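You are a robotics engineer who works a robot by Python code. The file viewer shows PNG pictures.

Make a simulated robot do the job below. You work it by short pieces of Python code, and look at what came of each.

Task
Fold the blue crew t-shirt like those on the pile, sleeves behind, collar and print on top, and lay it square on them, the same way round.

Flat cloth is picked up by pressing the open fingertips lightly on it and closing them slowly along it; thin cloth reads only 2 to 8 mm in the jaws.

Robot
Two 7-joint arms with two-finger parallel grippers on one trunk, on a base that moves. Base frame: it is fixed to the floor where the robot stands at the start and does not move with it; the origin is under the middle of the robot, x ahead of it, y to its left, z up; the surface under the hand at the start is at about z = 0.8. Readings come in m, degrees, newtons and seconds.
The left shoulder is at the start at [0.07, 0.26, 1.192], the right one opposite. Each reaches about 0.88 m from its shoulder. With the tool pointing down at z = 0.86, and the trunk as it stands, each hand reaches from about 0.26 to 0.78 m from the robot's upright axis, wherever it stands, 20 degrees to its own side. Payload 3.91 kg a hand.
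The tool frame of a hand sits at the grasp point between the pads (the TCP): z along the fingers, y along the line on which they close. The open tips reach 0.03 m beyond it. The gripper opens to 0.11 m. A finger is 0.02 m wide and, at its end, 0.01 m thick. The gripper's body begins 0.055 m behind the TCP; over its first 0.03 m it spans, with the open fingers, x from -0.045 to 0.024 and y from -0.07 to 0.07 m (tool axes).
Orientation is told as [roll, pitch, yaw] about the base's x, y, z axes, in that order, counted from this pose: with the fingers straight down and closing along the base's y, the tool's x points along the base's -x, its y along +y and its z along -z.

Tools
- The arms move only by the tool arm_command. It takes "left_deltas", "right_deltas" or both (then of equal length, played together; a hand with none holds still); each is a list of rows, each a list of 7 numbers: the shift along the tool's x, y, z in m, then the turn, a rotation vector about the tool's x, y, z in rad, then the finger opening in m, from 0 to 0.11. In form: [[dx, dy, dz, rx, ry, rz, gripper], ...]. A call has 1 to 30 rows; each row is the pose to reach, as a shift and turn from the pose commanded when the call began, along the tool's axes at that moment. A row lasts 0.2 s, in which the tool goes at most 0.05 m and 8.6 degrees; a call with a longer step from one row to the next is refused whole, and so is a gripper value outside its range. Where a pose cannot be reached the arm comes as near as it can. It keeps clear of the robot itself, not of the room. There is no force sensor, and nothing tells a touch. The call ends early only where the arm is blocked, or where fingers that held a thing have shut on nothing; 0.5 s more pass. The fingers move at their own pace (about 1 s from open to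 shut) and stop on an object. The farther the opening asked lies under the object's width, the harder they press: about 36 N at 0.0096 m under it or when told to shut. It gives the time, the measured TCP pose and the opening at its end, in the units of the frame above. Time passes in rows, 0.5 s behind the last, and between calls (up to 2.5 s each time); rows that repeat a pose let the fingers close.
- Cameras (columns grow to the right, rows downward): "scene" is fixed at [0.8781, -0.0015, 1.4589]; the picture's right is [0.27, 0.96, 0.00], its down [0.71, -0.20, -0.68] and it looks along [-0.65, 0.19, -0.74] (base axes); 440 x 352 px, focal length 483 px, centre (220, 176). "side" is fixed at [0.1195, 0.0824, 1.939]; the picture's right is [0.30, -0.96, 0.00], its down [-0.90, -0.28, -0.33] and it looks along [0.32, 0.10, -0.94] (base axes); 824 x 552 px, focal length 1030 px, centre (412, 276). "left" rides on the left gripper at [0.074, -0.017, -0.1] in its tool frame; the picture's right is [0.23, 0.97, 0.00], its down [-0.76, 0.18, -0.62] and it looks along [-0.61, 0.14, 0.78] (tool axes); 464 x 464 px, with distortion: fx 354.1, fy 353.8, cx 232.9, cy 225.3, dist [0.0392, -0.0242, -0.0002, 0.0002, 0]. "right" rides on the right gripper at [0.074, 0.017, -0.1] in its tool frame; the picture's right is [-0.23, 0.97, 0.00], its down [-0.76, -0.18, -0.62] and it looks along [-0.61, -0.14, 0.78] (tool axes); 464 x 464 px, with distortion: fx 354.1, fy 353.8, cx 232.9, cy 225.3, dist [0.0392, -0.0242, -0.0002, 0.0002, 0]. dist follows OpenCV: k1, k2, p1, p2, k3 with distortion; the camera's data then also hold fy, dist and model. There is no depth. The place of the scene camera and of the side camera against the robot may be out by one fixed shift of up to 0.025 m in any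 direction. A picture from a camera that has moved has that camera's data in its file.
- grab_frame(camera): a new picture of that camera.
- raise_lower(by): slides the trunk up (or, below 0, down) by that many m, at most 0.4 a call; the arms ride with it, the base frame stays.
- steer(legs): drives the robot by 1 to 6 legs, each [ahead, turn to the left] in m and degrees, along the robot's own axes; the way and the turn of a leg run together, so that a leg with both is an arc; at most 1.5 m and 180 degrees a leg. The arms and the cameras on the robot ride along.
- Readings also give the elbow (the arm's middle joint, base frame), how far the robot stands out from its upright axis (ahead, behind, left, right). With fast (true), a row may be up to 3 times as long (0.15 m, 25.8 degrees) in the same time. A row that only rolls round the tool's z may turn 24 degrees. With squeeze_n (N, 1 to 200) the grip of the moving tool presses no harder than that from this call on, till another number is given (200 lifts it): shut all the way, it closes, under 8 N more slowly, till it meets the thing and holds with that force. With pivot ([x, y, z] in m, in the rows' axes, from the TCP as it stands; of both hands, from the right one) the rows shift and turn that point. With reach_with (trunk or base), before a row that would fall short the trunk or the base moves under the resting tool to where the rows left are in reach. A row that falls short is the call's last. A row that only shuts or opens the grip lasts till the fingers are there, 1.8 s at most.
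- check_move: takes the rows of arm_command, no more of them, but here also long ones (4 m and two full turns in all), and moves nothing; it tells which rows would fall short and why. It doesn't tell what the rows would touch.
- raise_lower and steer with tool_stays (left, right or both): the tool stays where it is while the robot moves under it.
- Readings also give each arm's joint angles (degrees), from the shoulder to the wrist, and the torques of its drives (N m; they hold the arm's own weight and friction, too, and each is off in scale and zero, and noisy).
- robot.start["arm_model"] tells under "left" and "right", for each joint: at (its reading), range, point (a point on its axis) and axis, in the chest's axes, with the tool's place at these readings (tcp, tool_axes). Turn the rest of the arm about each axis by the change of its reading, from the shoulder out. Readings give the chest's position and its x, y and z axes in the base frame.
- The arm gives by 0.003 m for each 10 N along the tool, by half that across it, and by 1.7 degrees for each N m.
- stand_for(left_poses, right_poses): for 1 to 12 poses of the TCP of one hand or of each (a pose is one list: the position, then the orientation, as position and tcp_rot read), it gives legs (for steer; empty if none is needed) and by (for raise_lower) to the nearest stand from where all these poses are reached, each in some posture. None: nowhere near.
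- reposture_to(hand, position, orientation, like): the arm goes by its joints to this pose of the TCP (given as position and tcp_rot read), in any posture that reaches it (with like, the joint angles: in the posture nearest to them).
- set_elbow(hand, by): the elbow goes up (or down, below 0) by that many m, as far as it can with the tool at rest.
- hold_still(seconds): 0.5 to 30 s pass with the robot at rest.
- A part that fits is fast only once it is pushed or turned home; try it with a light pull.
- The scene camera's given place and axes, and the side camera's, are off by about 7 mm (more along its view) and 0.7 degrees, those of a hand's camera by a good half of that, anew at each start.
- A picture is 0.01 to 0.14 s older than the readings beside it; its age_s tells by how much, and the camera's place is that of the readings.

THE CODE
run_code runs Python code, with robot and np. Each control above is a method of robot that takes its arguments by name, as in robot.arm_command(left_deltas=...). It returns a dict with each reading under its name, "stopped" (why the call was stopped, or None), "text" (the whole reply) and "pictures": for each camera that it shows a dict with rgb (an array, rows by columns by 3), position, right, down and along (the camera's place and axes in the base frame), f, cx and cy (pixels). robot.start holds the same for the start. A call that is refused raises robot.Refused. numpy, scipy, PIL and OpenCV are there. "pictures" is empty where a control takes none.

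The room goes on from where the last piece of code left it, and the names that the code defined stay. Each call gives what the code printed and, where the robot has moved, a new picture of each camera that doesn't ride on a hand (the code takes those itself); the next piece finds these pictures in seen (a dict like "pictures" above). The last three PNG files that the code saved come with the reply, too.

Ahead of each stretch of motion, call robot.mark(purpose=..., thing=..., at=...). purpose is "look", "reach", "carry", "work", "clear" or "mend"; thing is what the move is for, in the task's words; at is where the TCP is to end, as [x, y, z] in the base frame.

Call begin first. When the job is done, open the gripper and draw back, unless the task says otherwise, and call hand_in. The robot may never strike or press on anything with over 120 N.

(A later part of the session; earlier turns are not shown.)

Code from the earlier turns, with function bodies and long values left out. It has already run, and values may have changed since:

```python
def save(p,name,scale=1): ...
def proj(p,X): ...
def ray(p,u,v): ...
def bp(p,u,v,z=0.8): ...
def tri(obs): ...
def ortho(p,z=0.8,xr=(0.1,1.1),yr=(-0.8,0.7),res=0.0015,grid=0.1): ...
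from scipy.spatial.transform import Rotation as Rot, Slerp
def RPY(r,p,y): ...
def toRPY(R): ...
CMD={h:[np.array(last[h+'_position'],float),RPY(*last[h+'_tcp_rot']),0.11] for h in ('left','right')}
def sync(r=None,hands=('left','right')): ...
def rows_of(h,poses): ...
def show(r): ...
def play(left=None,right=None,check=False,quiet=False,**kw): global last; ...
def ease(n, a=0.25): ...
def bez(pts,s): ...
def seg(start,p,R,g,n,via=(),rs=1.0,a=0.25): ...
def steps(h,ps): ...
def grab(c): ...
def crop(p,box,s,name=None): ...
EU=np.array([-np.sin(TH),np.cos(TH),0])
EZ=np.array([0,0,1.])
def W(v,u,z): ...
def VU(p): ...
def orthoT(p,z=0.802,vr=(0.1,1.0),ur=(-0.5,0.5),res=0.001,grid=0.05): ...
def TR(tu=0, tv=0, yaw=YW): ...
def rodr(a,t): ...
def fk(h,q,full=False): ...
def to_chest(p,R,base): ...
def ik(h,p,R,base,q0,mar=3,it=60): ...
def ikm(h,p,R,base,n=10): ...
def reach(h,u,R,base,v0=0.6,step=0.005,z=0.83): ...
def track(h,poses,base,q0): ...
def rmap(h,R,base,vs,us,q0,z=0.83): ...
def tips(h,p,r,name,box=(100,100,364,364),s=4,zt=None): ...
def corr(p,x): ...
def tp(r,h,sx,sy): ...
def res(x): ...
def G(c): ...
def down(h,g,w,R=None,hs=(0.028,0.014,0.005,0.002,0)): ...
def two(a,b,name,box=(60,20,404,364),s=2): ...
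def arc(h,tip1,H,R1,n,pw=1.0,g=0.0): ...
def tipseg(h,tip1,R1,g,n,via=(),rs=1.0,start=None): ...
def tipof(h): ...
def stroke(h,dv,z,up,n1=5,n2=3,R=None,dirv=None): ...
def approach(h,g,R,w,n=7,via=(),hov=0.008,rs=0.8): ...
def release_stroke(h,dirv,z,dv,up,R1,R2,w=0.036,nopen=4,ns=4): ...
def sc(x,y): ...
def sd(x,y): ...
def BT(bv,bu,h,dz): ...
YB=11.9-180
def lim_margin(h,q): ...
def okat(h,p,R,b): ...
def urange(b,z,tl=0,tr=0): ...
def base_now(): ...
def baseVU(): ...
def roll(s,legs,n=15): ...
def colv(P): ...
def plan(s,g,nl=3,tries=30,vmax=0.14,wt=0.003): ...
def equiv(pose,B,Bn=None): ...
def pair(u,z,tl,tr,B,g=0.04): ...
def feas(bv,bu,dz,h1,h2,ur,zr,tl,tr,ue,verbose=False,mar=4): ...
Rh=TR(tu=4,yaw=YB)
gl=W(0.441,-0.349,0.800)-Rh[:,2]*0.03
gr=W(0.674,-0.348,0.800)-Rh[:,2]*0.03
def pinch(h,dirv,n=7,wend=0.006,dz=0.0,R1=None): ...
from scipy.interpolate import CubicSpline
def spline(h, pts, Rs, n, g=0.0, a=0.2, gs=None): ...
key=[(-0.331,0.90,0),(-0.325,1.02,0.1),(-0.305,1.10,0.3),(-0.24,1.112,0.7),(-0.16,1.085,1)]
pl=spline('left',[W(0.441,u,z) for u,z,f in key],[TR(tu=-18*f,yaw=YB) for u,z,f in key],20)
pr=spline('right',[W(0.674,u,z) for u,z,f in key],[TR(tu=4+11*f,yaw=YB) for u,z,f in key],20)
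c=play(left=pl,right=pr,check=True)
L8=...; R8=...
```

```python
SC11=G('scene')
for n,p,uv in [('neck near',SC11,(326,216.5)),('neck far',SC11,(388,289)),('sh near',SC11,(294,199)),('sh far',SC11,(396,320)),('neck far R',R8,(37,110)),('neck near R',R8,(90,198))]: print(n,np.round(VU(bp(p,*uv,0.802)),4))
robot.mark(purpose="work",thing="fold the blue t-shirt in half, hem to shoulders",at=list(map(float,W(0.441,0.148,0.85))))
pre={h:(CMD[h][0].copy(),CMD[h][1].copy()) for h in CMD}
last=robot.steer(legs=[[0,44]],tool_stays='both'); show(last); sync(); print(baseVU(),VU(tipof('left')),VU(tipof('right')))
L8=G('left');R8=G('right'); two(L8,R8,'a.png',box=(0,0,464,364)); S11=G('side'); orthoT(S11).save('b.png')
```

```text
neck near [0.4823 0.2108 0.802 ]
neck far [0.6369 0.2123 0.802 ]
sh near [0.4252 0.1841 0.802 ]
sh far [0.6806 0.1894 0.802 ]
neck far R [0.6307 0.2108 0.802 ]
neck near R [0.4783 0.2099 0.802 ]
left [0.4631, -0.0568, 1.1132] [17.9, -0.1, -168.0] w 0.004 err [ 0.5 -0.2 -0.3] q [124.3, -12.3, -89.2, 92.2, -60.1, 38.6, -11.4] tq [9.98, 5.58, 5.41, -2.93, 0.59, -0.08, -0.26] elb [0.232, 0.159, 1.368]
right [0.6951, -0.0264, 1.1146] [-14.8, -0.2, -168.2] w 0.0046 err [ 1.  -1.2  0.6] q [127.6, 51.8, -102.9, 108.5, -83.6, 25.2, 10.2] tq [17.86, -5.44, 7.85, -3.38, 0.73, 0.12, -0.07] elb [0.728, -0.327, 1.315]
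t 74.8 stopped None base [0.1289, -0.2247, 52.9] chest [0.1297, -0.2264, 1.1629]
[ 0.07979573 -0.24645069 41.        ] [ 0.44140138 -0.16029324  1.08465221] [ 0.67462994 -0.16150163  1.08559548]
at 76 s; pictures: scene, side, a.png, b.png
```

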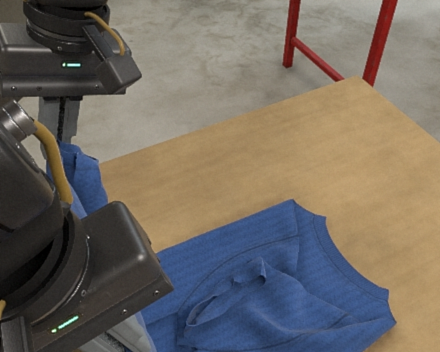

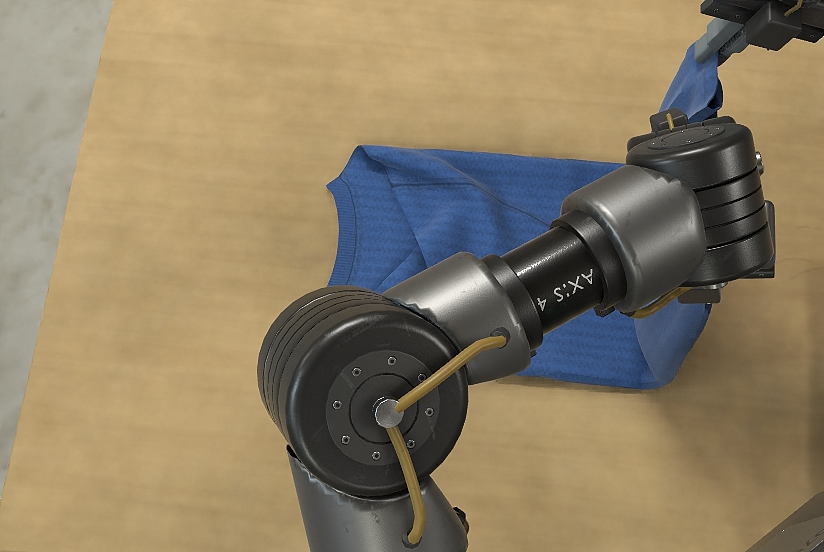

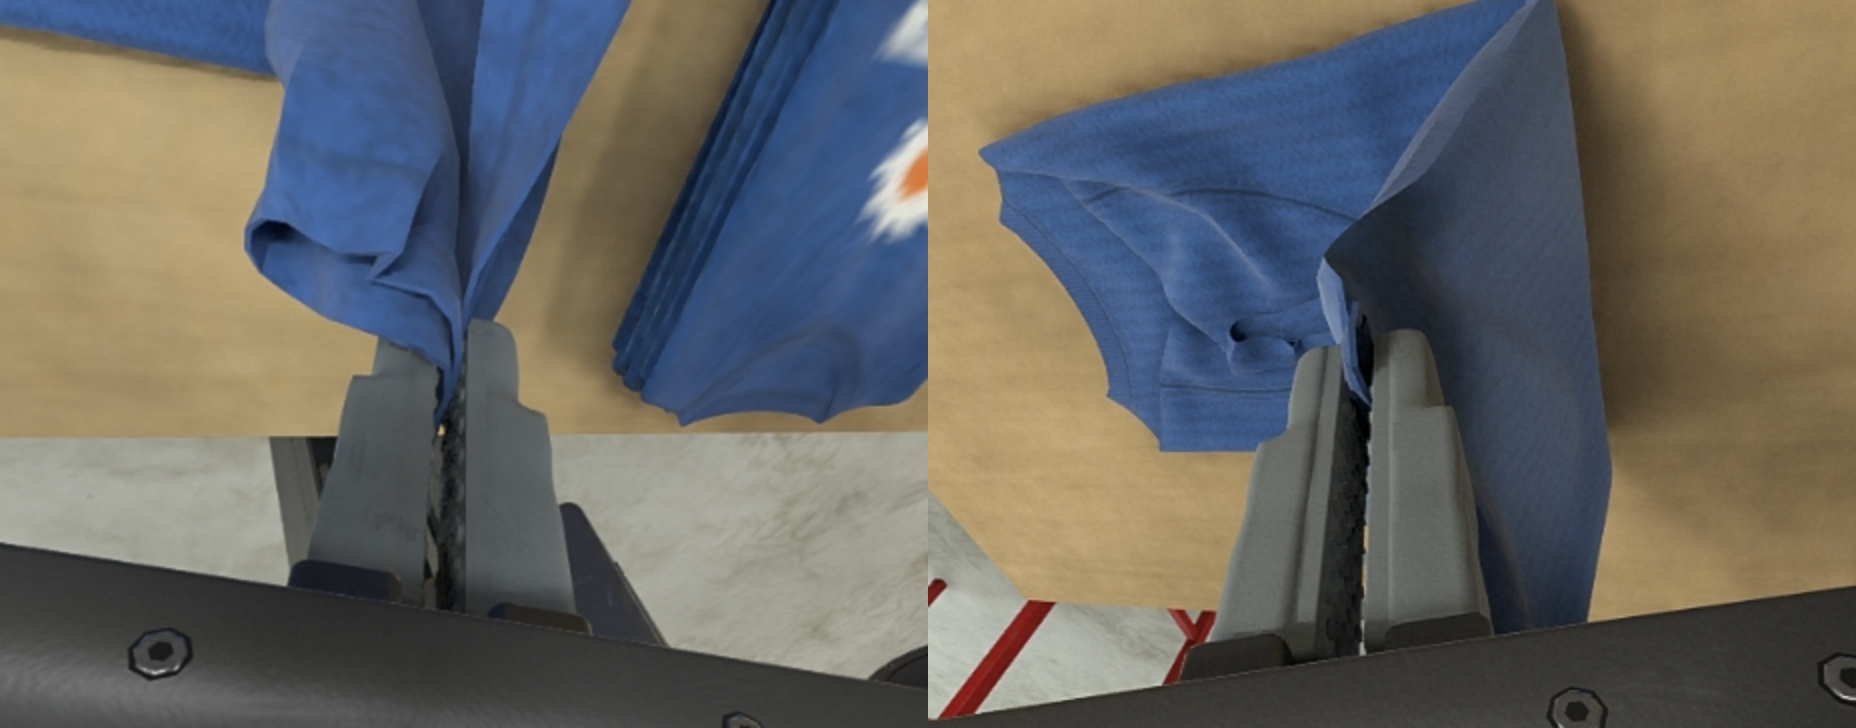

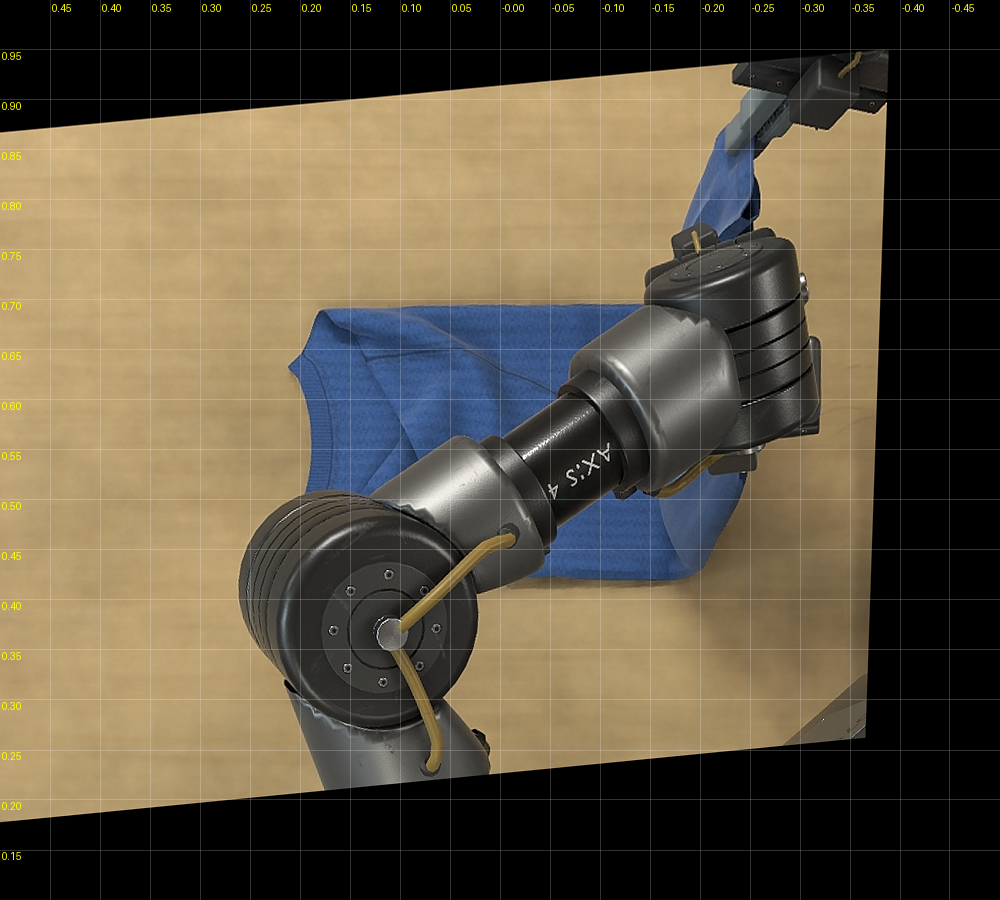

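```python
key=[(-0.06,1.05,0.2),(0.03,0.975,0.5),(0.105,0.885,0.8),(0.148,0.822,1)]
for lean in [-5,0,5,10,15]:
    pl=spline('left',[W(0.441,u,z) for u,z,f in key],[TR(tu=-18-4*f,yaw=YB) for u,z,f in key],17)
    pr=spline('right',[W(0.674,u,z) for u,z,f in key],[TR(tu=15+(lean-15)*f,yaw=YB) for u,z,f in key],17)
    print(lean,steps('left',pl),steps('right',pr))
    c=play(left=pl,right=pr,check=True)
    if 'every row is in reach' in c['text']: break
if 'every row is in reach' in c['text']:
    r=play(left=pl,right=pr)
    L8=G('left');R8=G('right'); two(L8,R8,'a.png',box=(0,0,464,364)); S11=G('side'); orthoT(S11).save('b.png'); SC11=G('scene'); orthoT(SC11,z=0.81,vr=(0.3,0.8),ur=(-0.3,0.4)).save('c.png')
```

```text
-5 (np.float64(0.031188688521090004), np.float64(0.31526121248785516)) (np.float64(0.03165723626649822), np.float64(1.5814742664755475))
right hand would fall short: row 14, 15, 16, 17 (row 14: joint 3 at its end (1 is at the shoulder); short by 0.014 m and 1.0 degrees; no clear posture reaches the last pose from here; it does with the base 0.2 m ahead and 0.0 to the left; it does with the tool turned by [29.0, 6.0, 0.0] degrees about the base axes; with reach_with the robot looks for a place from which the rows are in reach)
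0 (np.float64(0.031188688521090004), np.float64(0.31526121248785516)) (np.float64(0.031506434384650124), np.float64(1.1861056998566601))
right hand would fall short: row 15, 16, 17 (row 15: joint 3 at its end (1 is at the shoulder); short by 0.005 m and 0.0 degrees; no clear posture reaches the last pose from here; it does with the base 0.1 m ahead and 0.0 to the left; it does with the tool turned by [15.0, 3.0, 0.0] degrees about the base axes; with reach_with the robot looks for a place from which the rows are in reach)
5 (np.float64(0.031188688521090004), np.float64(0.31526121248785516)) (np.float64(0.03136891464404755), np.float64(0.790737133237776))
every row is in reach
left [0.3992, 0.2465, 0.8504] [21.8, 0.2, -168.2] w 0.004 err [ 0.5 -0.3  0.6] q [97.9, 11.1, -120.7, 80.2, -50.2, 31.1, -56.8] tq [16.68, 0.15, 4.36, -0.19, 0.09, 0.02, -0.09] elb [0.151, 0.314, 1.1989]
right [0.6294, 0.2808, 0.8525] [-5.2, 0.2, -168.0] w 0.0046 err [-0.1 -0.4  0.6] q [92.0, -10.6, -140.0, 27.9, -55.5, 43.7, 4.9] tq [28.39, 1.35, 2.41, -5.07, 0.59, -0.02, -0.06] elb [0.53, 0.022, 1.152]
t 79.8 stopped None base [0.1288, -0.2247, 52.9] chest [0.1297, -0.2267, 1.1631]
at 80 s; pictures: scene, side, a.png, b.png, c.png
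```

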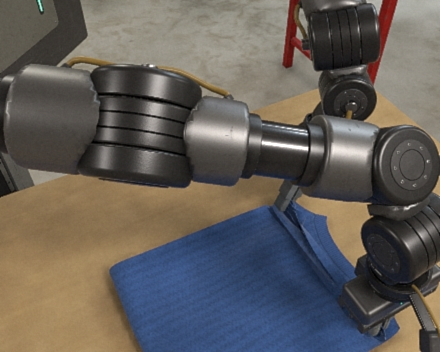

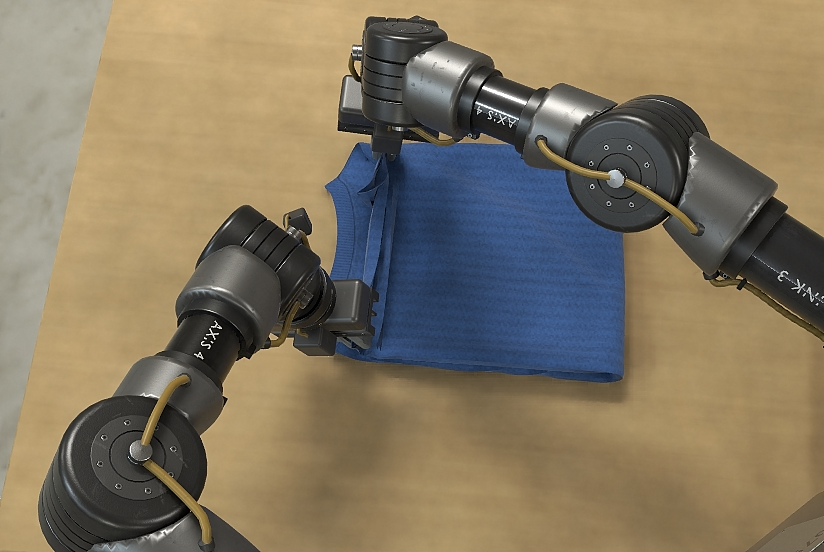

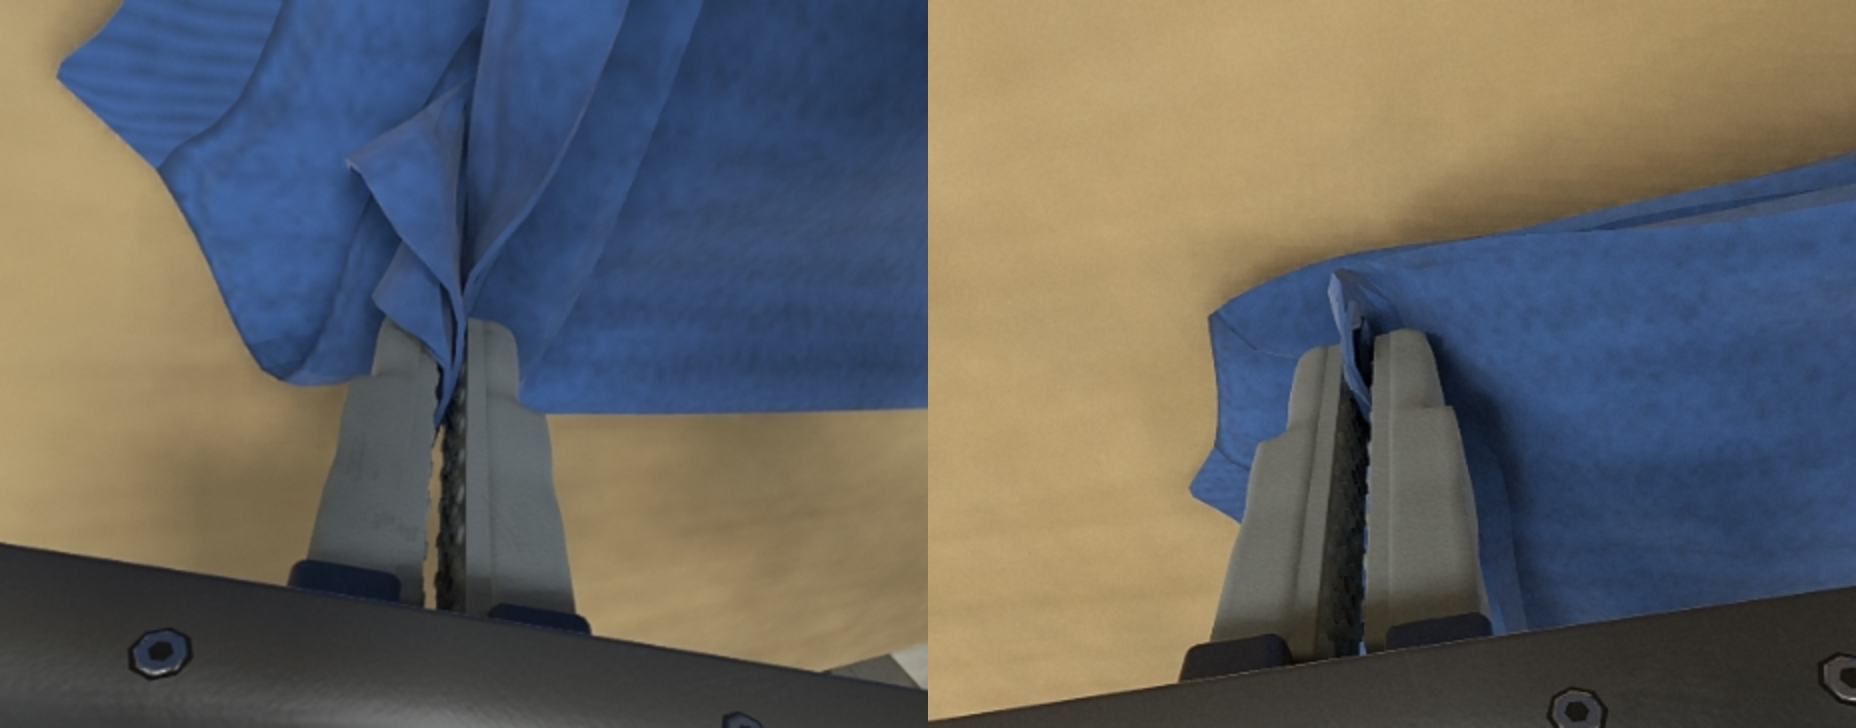

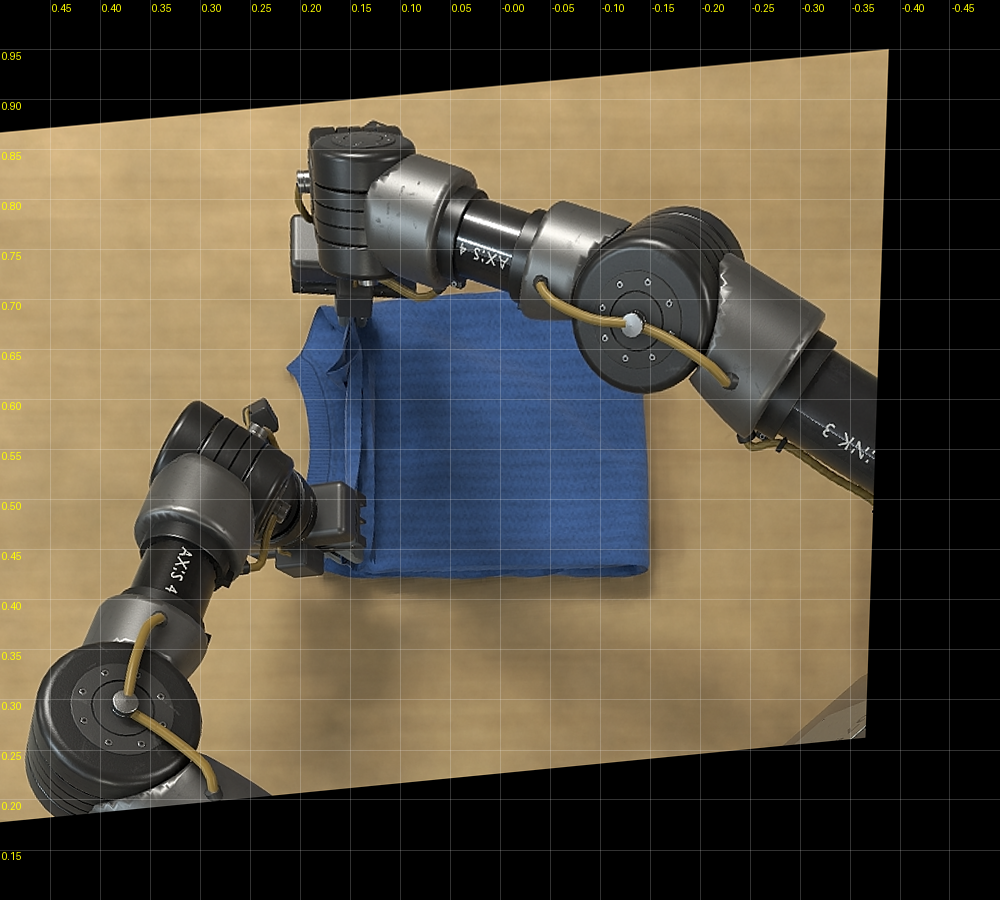

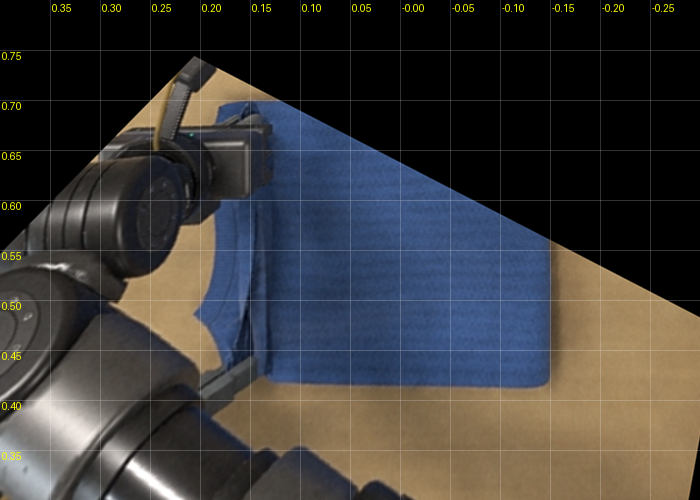

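```python
def keyrows(keys,v):
    out=[]
    for u,z,tu,w in keys:
        R=TR(tu=tu,yaw=YB); out.append((W(v,u,z)-R[:,2]*0.03,R,w))
    return out
kl=[(0.151,0.823,-19,0.011),(0.156,0.823,-14,0.020),(0.161,0.822,-9,0.029),(0.165,0.820,-4,0.036),(0.177,0.818,0,0.036),(0.190,0.817,0,0.036),(0.203,0.818,0,0.036),(0.208,0.835,0,0.036),(0.203,0.865,0,0.036)]
kr=[(0.151,0.823,6,0.011),(0.156,0.823,8,0.020),(0.161,0.823,10,0.029),(0.165,0.823,12,0.036),(0.177,0.823,15,0.036),(0.190,0.823,18,0.036),(0.203,0.824,21,0.036),(0.208,0.840,22,0.036),(0.203,0.868,20,0.036)]
pl=keyrows(kl,0.441); pr=keyrows(kr,0.674)
# hover over the fold end, as it will stand after a base turn of -13 deg
bv,bu,bh=baseVU(); dzn=base_now()[3]-1.1916; B3=BT(bv,bu,bh-13,dzn)
hl=equiv((W(0.443,-0.128,0.93),TR(tu=2,yaw=YB),0.05),B3); hr=equiv((W(0.672,-0.128,0.93),TR(tu=2,yaw=YB),0.05),B3)
print(VU(hl[0]),VU(hr[0]))
pl+=seg(pl[-1],hl[0],hl[1],0.05,9,via=[pl[-1][0]+W(0,-0.04,0.05)],a=0.2); pr+=seg(pr[-1],hr[0],hr[1],0.05,9,via=[pr[-1][0]+W(0,-0.04,0.05)],a=0.2)
print(steps('left',pl),steps('right',pr))
c=play(left=pl,right=pr,check=True)
if 'every row is in reach' in c['text']:
    robot.mark(purpose="clear",thing="hem of the blue t-shirt",at=list(map(float,pl[-1][0])))
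    r=play(left=pl,right=pr)
    L8=G('left');R8=G('right'); two(L8,R8,'a.png',box=(0,0,464,364)); S11=G('side'); orthoT(S11,z=0.81,vr=(0.3,0.8),ur=(-0.3,0.4),res=0.0007).save('b.png'); SC11=G('scene'); save(SC11,'c.png',2)
```

```text
[ 0.40704762 -0.04931016  0.93      ] [0.63017837 0.00220363 0.93      ]
(np.float64(0.03659317197181567), np.float64(5.000000000000003)) (np.float64(0.028658948054432847), np.float64(3.0794725281471482))
every row is in reach
left [0.4082, 0.0351, 0.9303] [-1.9, 0.2, -155.2] w 0.0498 err [-0.3 -0.6  0.3] q [111.1, -13.2, -106.1, 106.0, -66.2, 14.0, 0.7] tq [11.12, 4.01, 4.91, -1.08, -0.12, -0.18, -0.25] elb [0.26, 0.189, 1.286]
right [0.6167, 0.1318, 0.9304] [-2.0, 0.3, -155.2] w 0.0508 err [ 0.5 -0.3  0.4] q [108.6, 18.7, -118.3, 88.9, -66.2, 17.4, 8.2] tq [24.6, 0.03, 7.24, -2.84, 0.28, 0.22, -0.07] elb [0.668, -0.102, 1.267]
t 84.1 stopped None base [0.1289, -0.2247, 52.9] chest [0.1299, -0.2264, 1.1636]
at 84 s; pictures: scene, side, a.png, b.png, c.png
```

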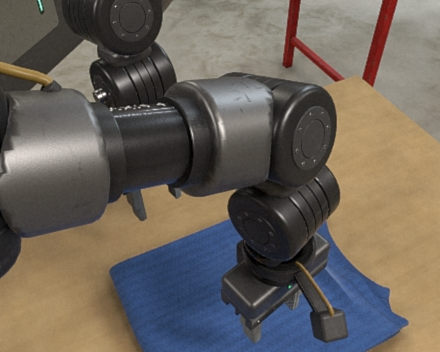

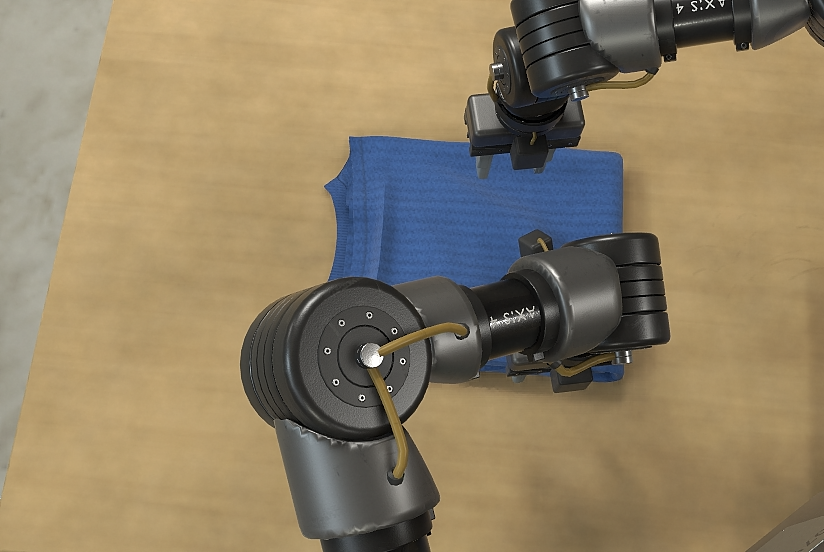

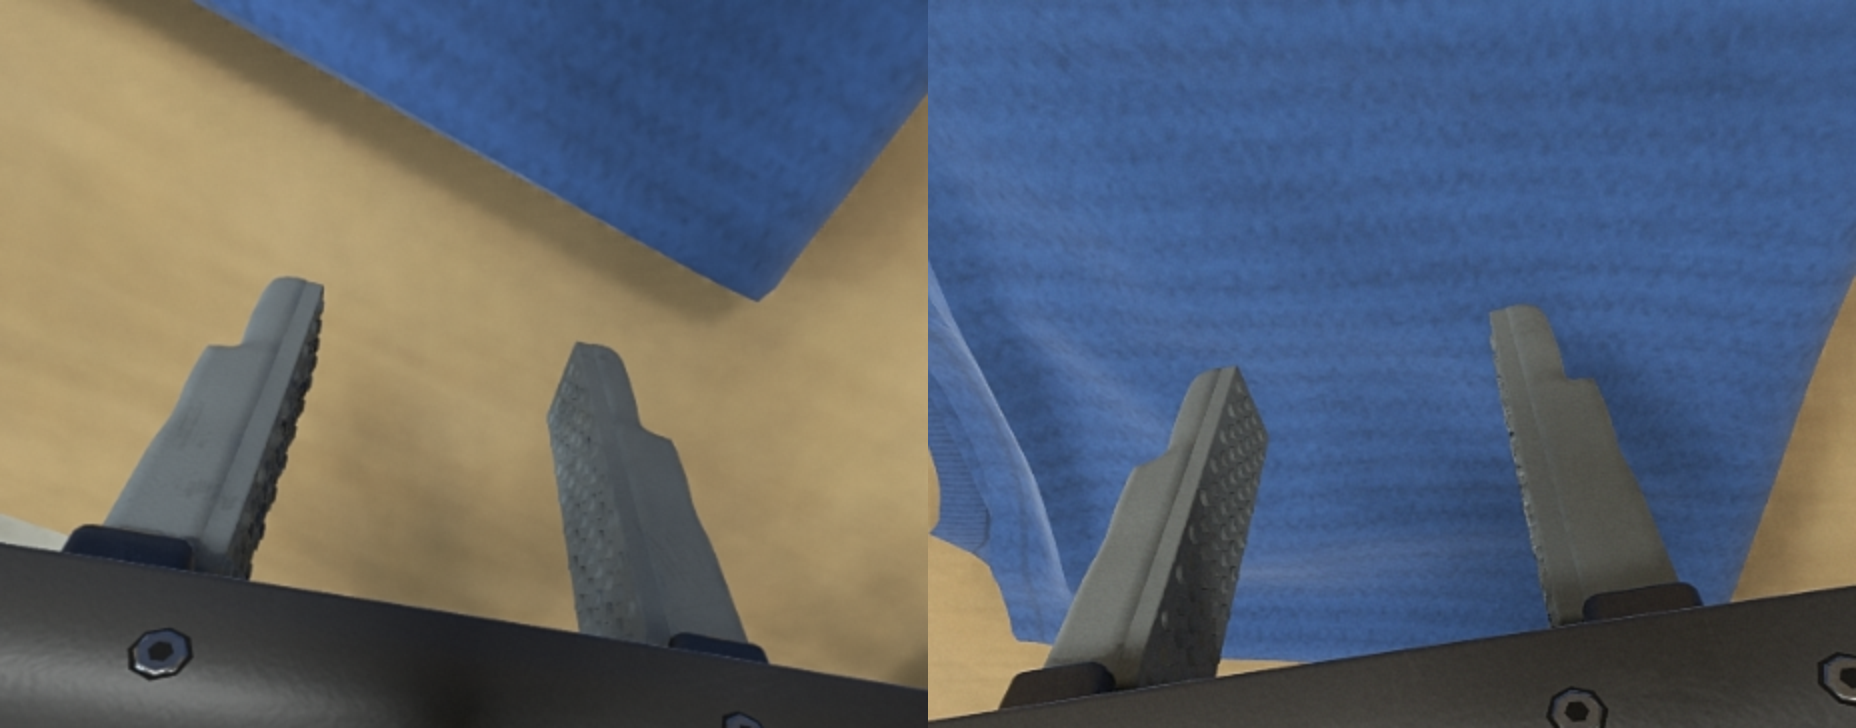

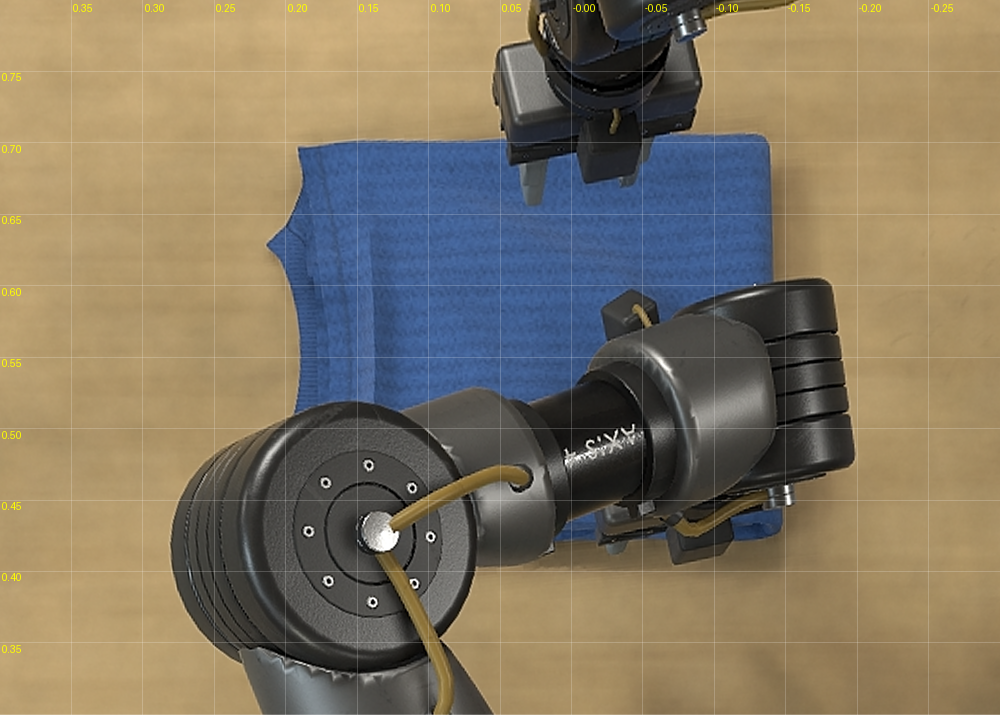

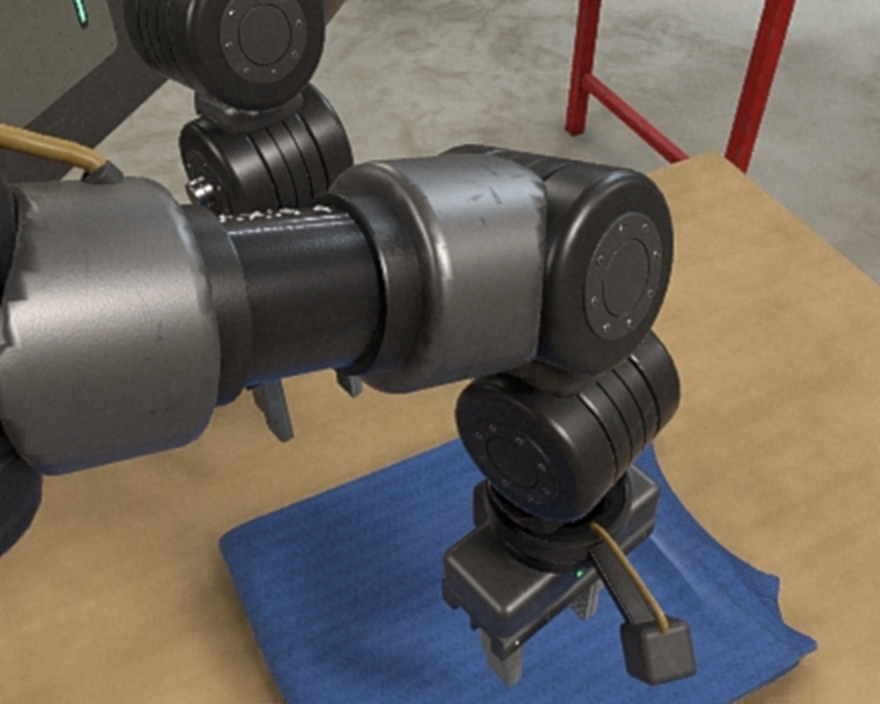

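```python
robot.mark(purpose="reach",thing="fold end of the folded blue t-shirt",at=list(map(float,W(0.443,-0.125,0.83))))
last=robot.steer(legs=[[0,-13]]); sync(); show(last); print(baseVU(),VU(tipof('left')),VU(tipof('right')))
CMD['left'][2]=CMD['right'][2]=0.05
L12=G('left');R12=G('right'); two(L12,R12,'a.png',box=(0,0,464,364)); S12=G('side'); orthoT(S12,z=0.812,vr=(0.3,0.8),ur=(-0.3,0.4),res=0.0007).save('b.png'); SC12=G('scene'); save(SC12,'c.png',2)
```

```text
left [0.4605, -0.0344, 0.9297] [-1.9, 0.1, -168.1] w 0.0498 err [0. 0. 0.] q [111.0, -13.3, -106.2, 105.8, -66.2, 13.9, 0.6] tq [11.0, 3.24, 4.5, -0.66, -0.19, -0.23, -0.14] elb [0.35, 0.149, 1.285]
right [0.6847, 0.0137, 0.9298] [-2.0, 0.2, -168.1] w 0.0508 err [0. 0. 0.] q [108.5, 18.7, -118.3, 88.7, -66.2, 17.4, 8.1] tq [24.48, 0.3, 7.63, -2.27, 0.36, 0.06, -0.01] elb [0.682, -0.225, 1.266]
t 85.7 stopped None base [0.1304, -0.2261, 40.4] chest [0.13, -0.227, 1.1636]
[ 0.08097481 -0.24812991 28.5       ] [ 0.44356229 -0.12762308  0.89971654] [ 0.67291476 -0.12673545  0.89981846]
at 86 s; pictures: scene, side, a.png, b.png, c.png
```

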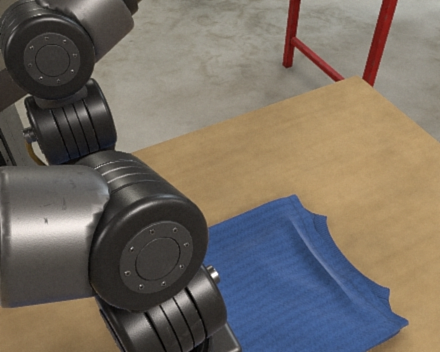

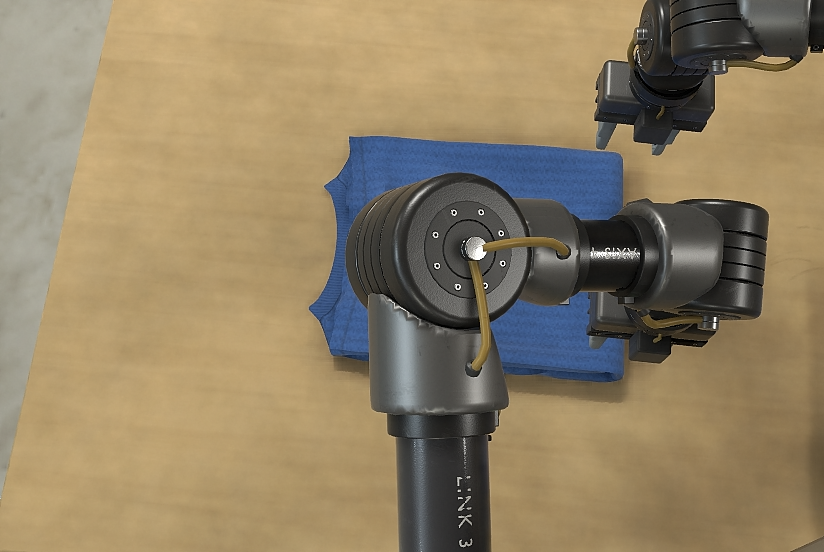

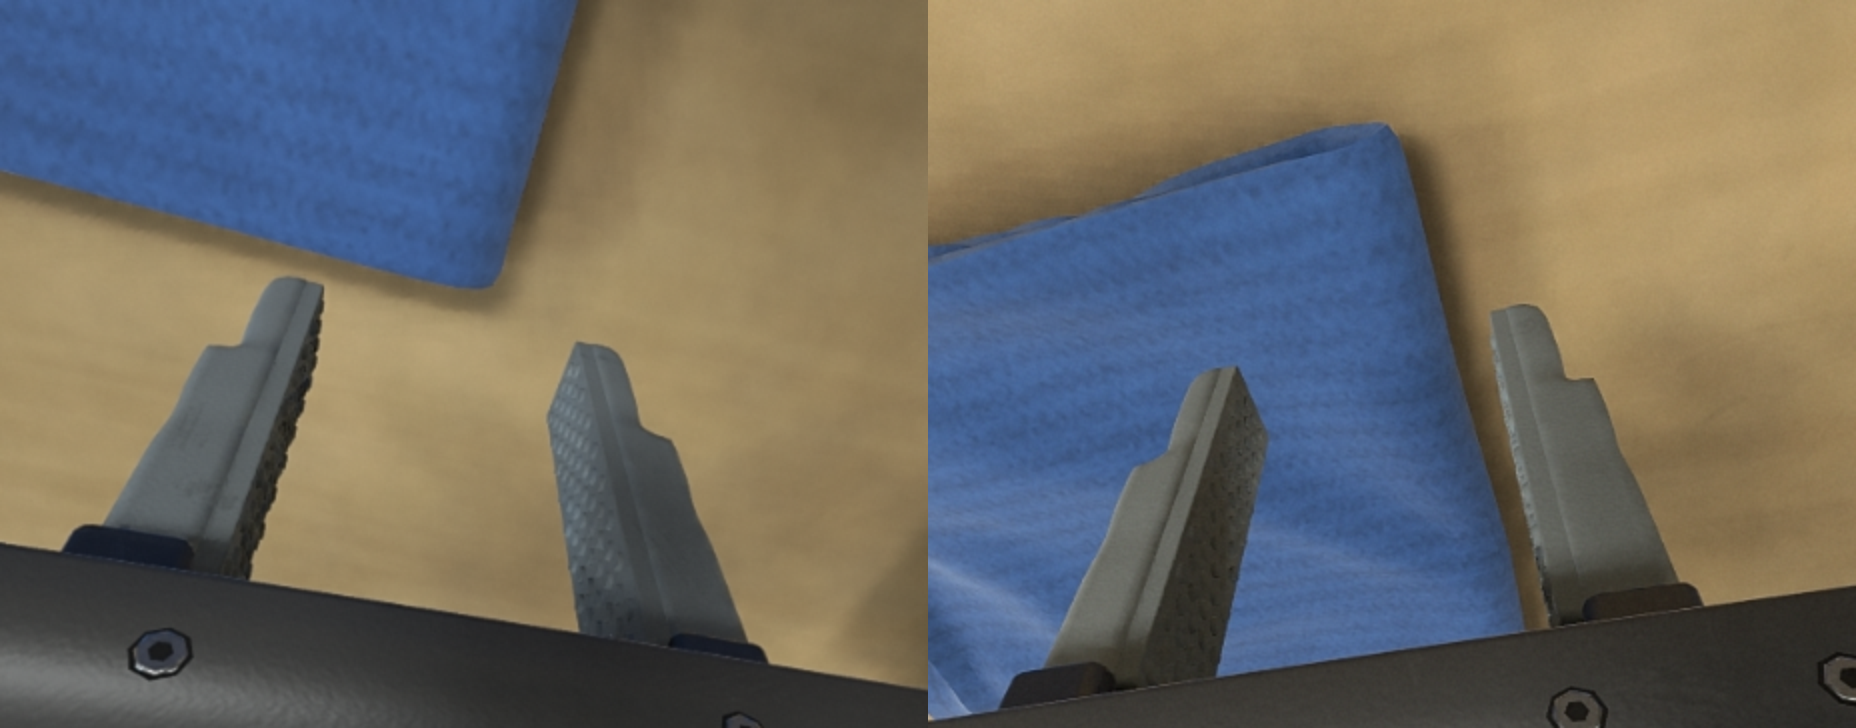

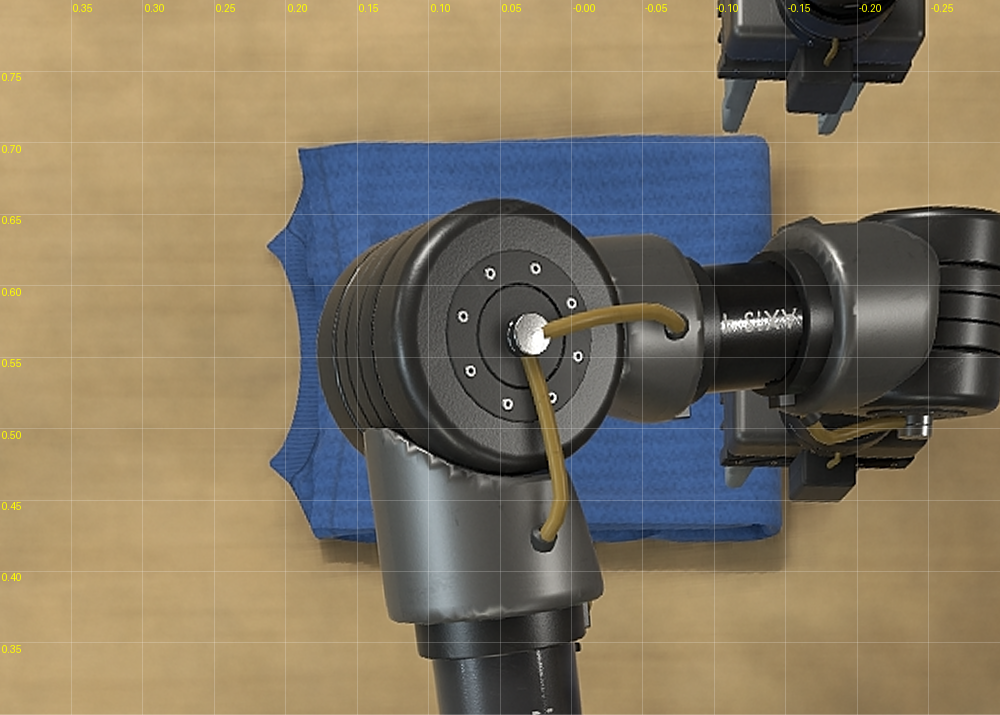

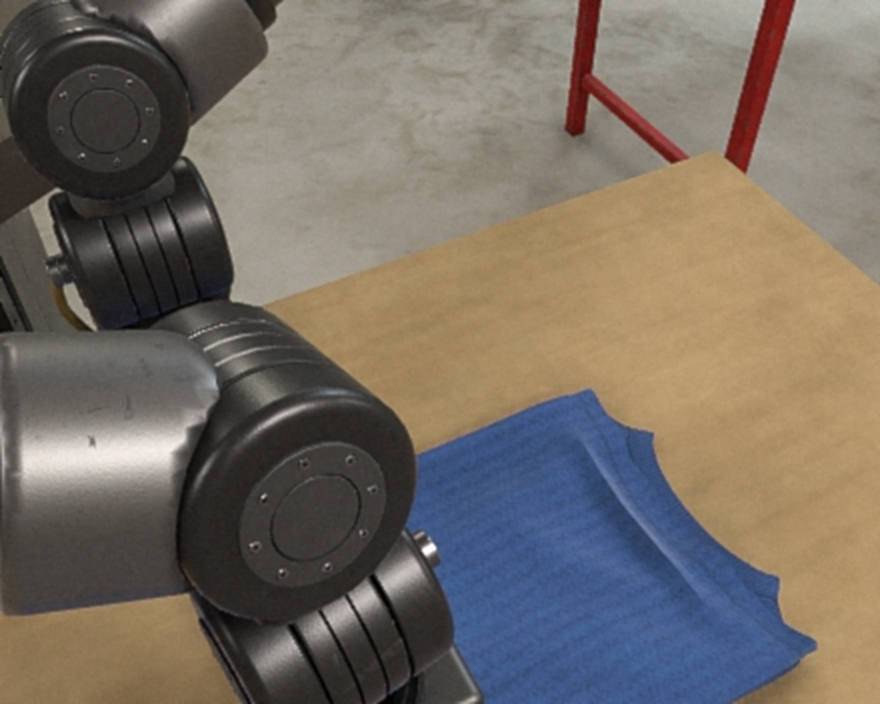

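```python
for z in (0.812,0.824):
  for n,p,uv in [('near corner',L12,(247,143)),('end',L12,(258,100)),('end',L12,(288,0)),('side',L12,(200,139)),('side',L12,(0,86)),('far corner',R12,(230,62)),('end',R12,(243,90)),('end',R12,(288,250)),('side top',R12,(150,83)),('side low',R12,(150,76))]:
    print(z,n,np.round(VU(bp(p,*uv,z)),4))
print('corner',[ (np.round(VU(tri(o)[0]),4),tri(o)[1]) for o in [[(L12,246,143),(S12,622,371)],[(R12,229,62),(S12,622,154)]]])
YP=YB-90
def lay_feas(bv,dz,lean0,lean1,verbose=False,bu=-0.565,mar=4):
    B=BT(bv,bu,0,dz); ql=np.array([120,10,-100,110,-60,30,-70.]); qr=np.array([120,10,-100,110,-60,30,80.]); E=[]
    for f,(v,z) in zip([0,0,0.25,0.5,0.75,1,1],[(0.2,1.21),(0.2,1.17),(0.30,1.085),(0.42,0.97),(0.51,0.895),(0.555,0.868),(0.61,0.868)]):
        ln=lean0+(lean1-lean0)*f if v<0.6 else 0
        R=TR(tv=ln,yaw=YP)
        ql,e1=ik('left',W(v,-0.45,z)-R[:,2]*0.03,R,B,ql,mar=mar); qr,e2=ik('right',W(v,-0.68,z)-R[:,2]*0.03,R,B,qr,mar=mar); E.append(max(e1,e2))
        if verbose: print(v,z,round(e1,4),np.round(ql),round(e2,4),np.round(qr))
    return round(max(E),4)
for dz in [-0.08,-0.03,0.03]:
    for bv in [-0.1,-0.06,-0.03]:
        print(dz,bv,[(l0,l1,lay_feas(bv,dz,l0,l1)) for l0,l1 in [(-10,-15),(-20,-20),(-20,-30),(-30,-30),(-30,-40)]])
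```

```text
0.812 near corner [ 0.421  -0.1438  0.812 ]
0.812 end [ 0.4492 -0.1432  0.812 ]
0.812 end [ 0.501  -0.1443  0.812 ]
0.812 side [ 0.4162 -0.1137  0.812 ]
0.812 side [0.4195 0.0077 0.812 ]
0.812 far corner [ 0.6976 -0.1348  0.812 ]
0.812 end [ 0.6813 -0.1387  0.812 ]
0.812 end [ 0.5501 -0.1471  0.812 ]
0.812 side top [ 0.6969 -0.087   0.812 ]
0.812 side low [ 0.7005 -0.0884  0.812 ]
0.824 near corner [ 0.4264 -0.1425  0.824 ]
0.824 end [ 0.4531 -0.1419  0.824 ]
0.824 end [ 0.5019 -0.1429  0.824 ]
0.824 side [ 0.4219 -0.114   0.824 ]
0.824 side [4.25e-01 6.00e-04 8.24e-01]
0.824 far corner [ 0.7005 -0.136   0.824 ]
0.824 end [ 0.6851 -0.1396  0.824 ]
0.824 end [ 0.5614 -0.1476  0.824 ]
0.824 side top [ 0.6998 -0.0909  0.824 ]
0.824 side low [ 0.7032 -0.0923  0.824 ]
corner [(array([ 0.4303, -0.1413,  0.833 ]), [array([0.7, 0.3]), array([-0.4, -0.1])]), (array([ 0.6995, -0.1356,  0.8199]), [array([0.9, 0.1]), array([-0.4, -0.2])])]
-0.08 -0.1 [(-10, -15, np.float64(0.0351)), (-20, -20, np.float64(0.0526)), (-20, -30, np.float64(0.0906)), (-30, -30, np.float64(0.0909)), (-30, -40, np.float64(0.1227))]
-0.08 -0.06 [(-10, -15, np.float64(0.0014)), (-20, -20, np.float64(0.0296)), (-20, -30, np.float64(0.0614)), (-30, -30, np.float64(0.0608)), (-30, -40, np.float64(0.0975))]
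-0.08 -0.03 [(-10, -15, np.float64(0.0002)), (-20, -20, np.float64(0.0002)), (-20, -30, np.float64(0.04)), (-30, -30, np.float64(0.04)), (-30, -40, np.float64(0.0757))]
-0.03 -0.1 [(-10, -15, np.float64(0.0331)), (-20, -20, np.float64(0.0507)), (-20, -30, np.float64(0.0872)), (-30, -30, np.float64(0.0918)), (-30, -40, np.float64(0.1241))]
-0.03 -0.06 [(-10, -15, np.float64(0.0002)), (-20, -20, np.float64(0.0193)), (-20, -30, np.float64(0.0603)), (-30, -30, np.float64(0.059)), (-30, -40, np.float64(0.097))]
-0.03 -0.03 [(-10, -15, np.float64(0.0002)), (-20, -20, np.float64(0.0002)), (-20, -30, np.float64(0.0391)), (-30, -30, np.float64(0.0391)), (-30, -40, np.float64(0.0742))]
0.03 -0.1 [(-10, -15, np.float64(0.0357)), (-20, -20, np.float64(0.0566)), (-20, -30, np.float64(0.0934)), (-30, -30, np.float64(0.0957)), (-30, -40, np.float64(0.1266))]
0.03 -0.06 [(-10, -15, np.float64(0.0012)), (-20, -20, np.float64(0.0233)), (-20, -30, np.float64(0.062)), (-30, -30, np.float64(0.0617)), (-30, -40, np.float64(0.0975))]
0.03 -0.03 [(-10, -15, np.float64(0.0047)), (-20, -20, np.float64(0.0002)), (-20, -30, np.float64(0.0403)), (-30, -30, np.float64(0.0417)), (-30, -40, np.float64(0.0777))]
at 86 s; pictures: none, as the robot has not moved
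```

```python
Rh=TR(tu=6,yaw=YB)
gl=W(0.446,-0.125,0.802)-Rh[:,2]*0.03; gr=W(0.674,-0.124,0.802)-Rh[:,2]*0.03
pl=approach('left',gl,Rh,0.05,6,hov=0.010); pr=approach('right',gr,Rh,0.05,6,hov=0.010)
c=play(left=pl,right=pr,check=True)
if 'every row is in reach' in c['text']:
    robot.mark(purpose="reach",thing="fold end of the folded blue t-shirt",at=list(map(float,gl)))
    r=play(left=pl,right=pr)
    L8=G('left');R8=G('right'); two(L8,R8,'a.png')
```

```text
every row is in reach
left [0.4626, -0.0335, 0.8352] [-6.1, 0.1, -168.0] w 0.0498 err [-0.2 -0.1  3.4] q [100.9, -19.6, -116.2, 98.9, -65.2, 5.6, -1.2] tq [9.71, 1.31, 3.04, 0.06, -0.15, -0.25, -0.14] elb [0.376, 0.122, 1.216]
right [0.6858, 0.0149, 0.835] [-6.2, 0.1, -168.2] w 0.0508 err [0.1 0.3 3.2] q [97.5, 20.6, -119.1, 86.9, -57.7, 7.8, 5.6] tq [21.38, 0.68, 6.15, -0.83, 0.44, 0.12, -0.05] elb [0.698, -0.228, 1.196]
t 87.8 stopped None base [0.1304, -0.2261, 40.4] chest [0.1289, -0.2271, 1.1638]
at 88 s; pictures: scene, side, a.png
```

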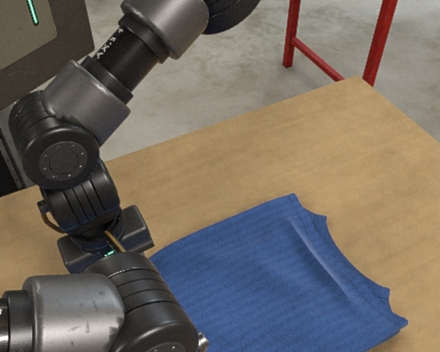

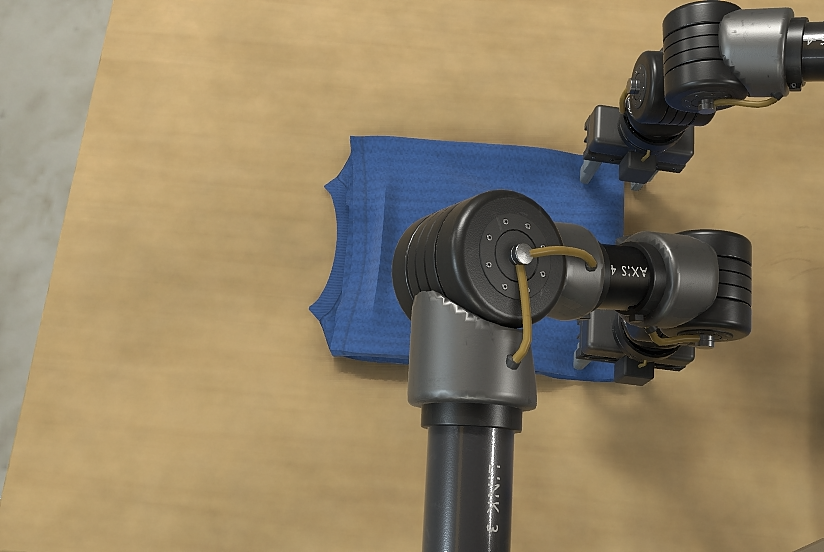

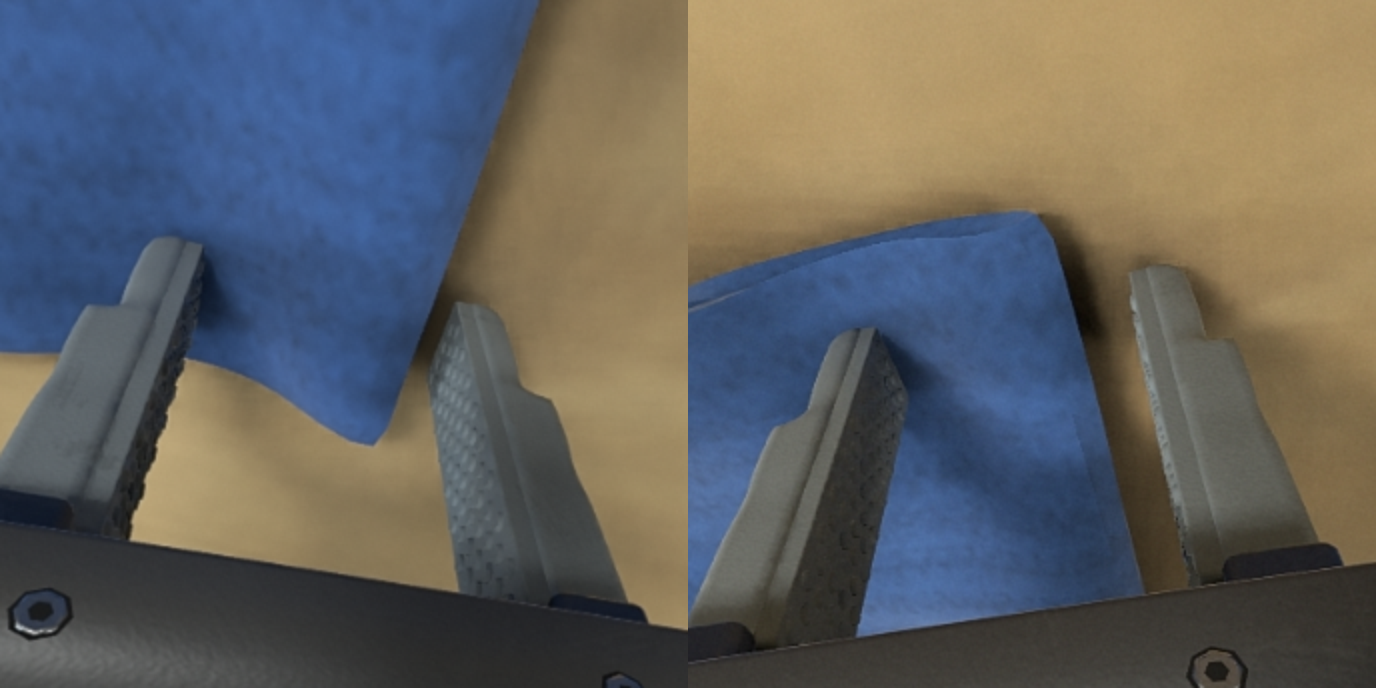

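```python
robot.mark(purpose="work",thing="pinch the fold end of the folded blue t-shirt",at=list(map(float,gl+EU*0.022)))
r=play(left=pinch('left',EU,n=9,wend=0.005,dz=0.002),right=pinch('right',EU,n=9,wend=0.005,dz=0.002))
L8=G('left');R8=G('right'); two(L8,R8,'a.png'); S13=G('side'); orthoT(S13,z=0.803,vr=(0.3,0.8),ur=(-0.3,0.4),res=0.0007).save('b.png')
print(VU(tipof('left')),VU(tipof('right')))
```

```text
left [0.4575, -0.0126, 0.8376] [-6.2, 0.4, -168.2] w 0.0083 err [-0.7 -1.2  3.8] q [101.3, -16.4, -116.6, 101.3, -64.9, 4.6, -2.3] tq [9.81, 2.48, 1.39, 0.29, -0.48, -0.38, -0.22] elb [0.369, 0.142, 1.22]
right [0.6805, 0.0356, 0.8376] [-6.1, -0.1, -168.3] w 0.0069 err [-0.6 -1.   3.8] q [97.1, 17.4, -118.5, 83.0, -58.4, 9.5, 5.6] tq [21.71, -0.03, 6.11, -1.67, 0.72, -0.26, -0.01] elb [0.688, -0.209, 1.195]
t 90.1 stopped None base [0.1303, -0.2261, 40.4] chest [0.1285, -0.2278, 1.1636]
[ 0.446  -0.1025  0.804 ] [ 0.674  -0.1015  0.804 ]
at 90 s; pictures: scene, side, a.png, b.png
```

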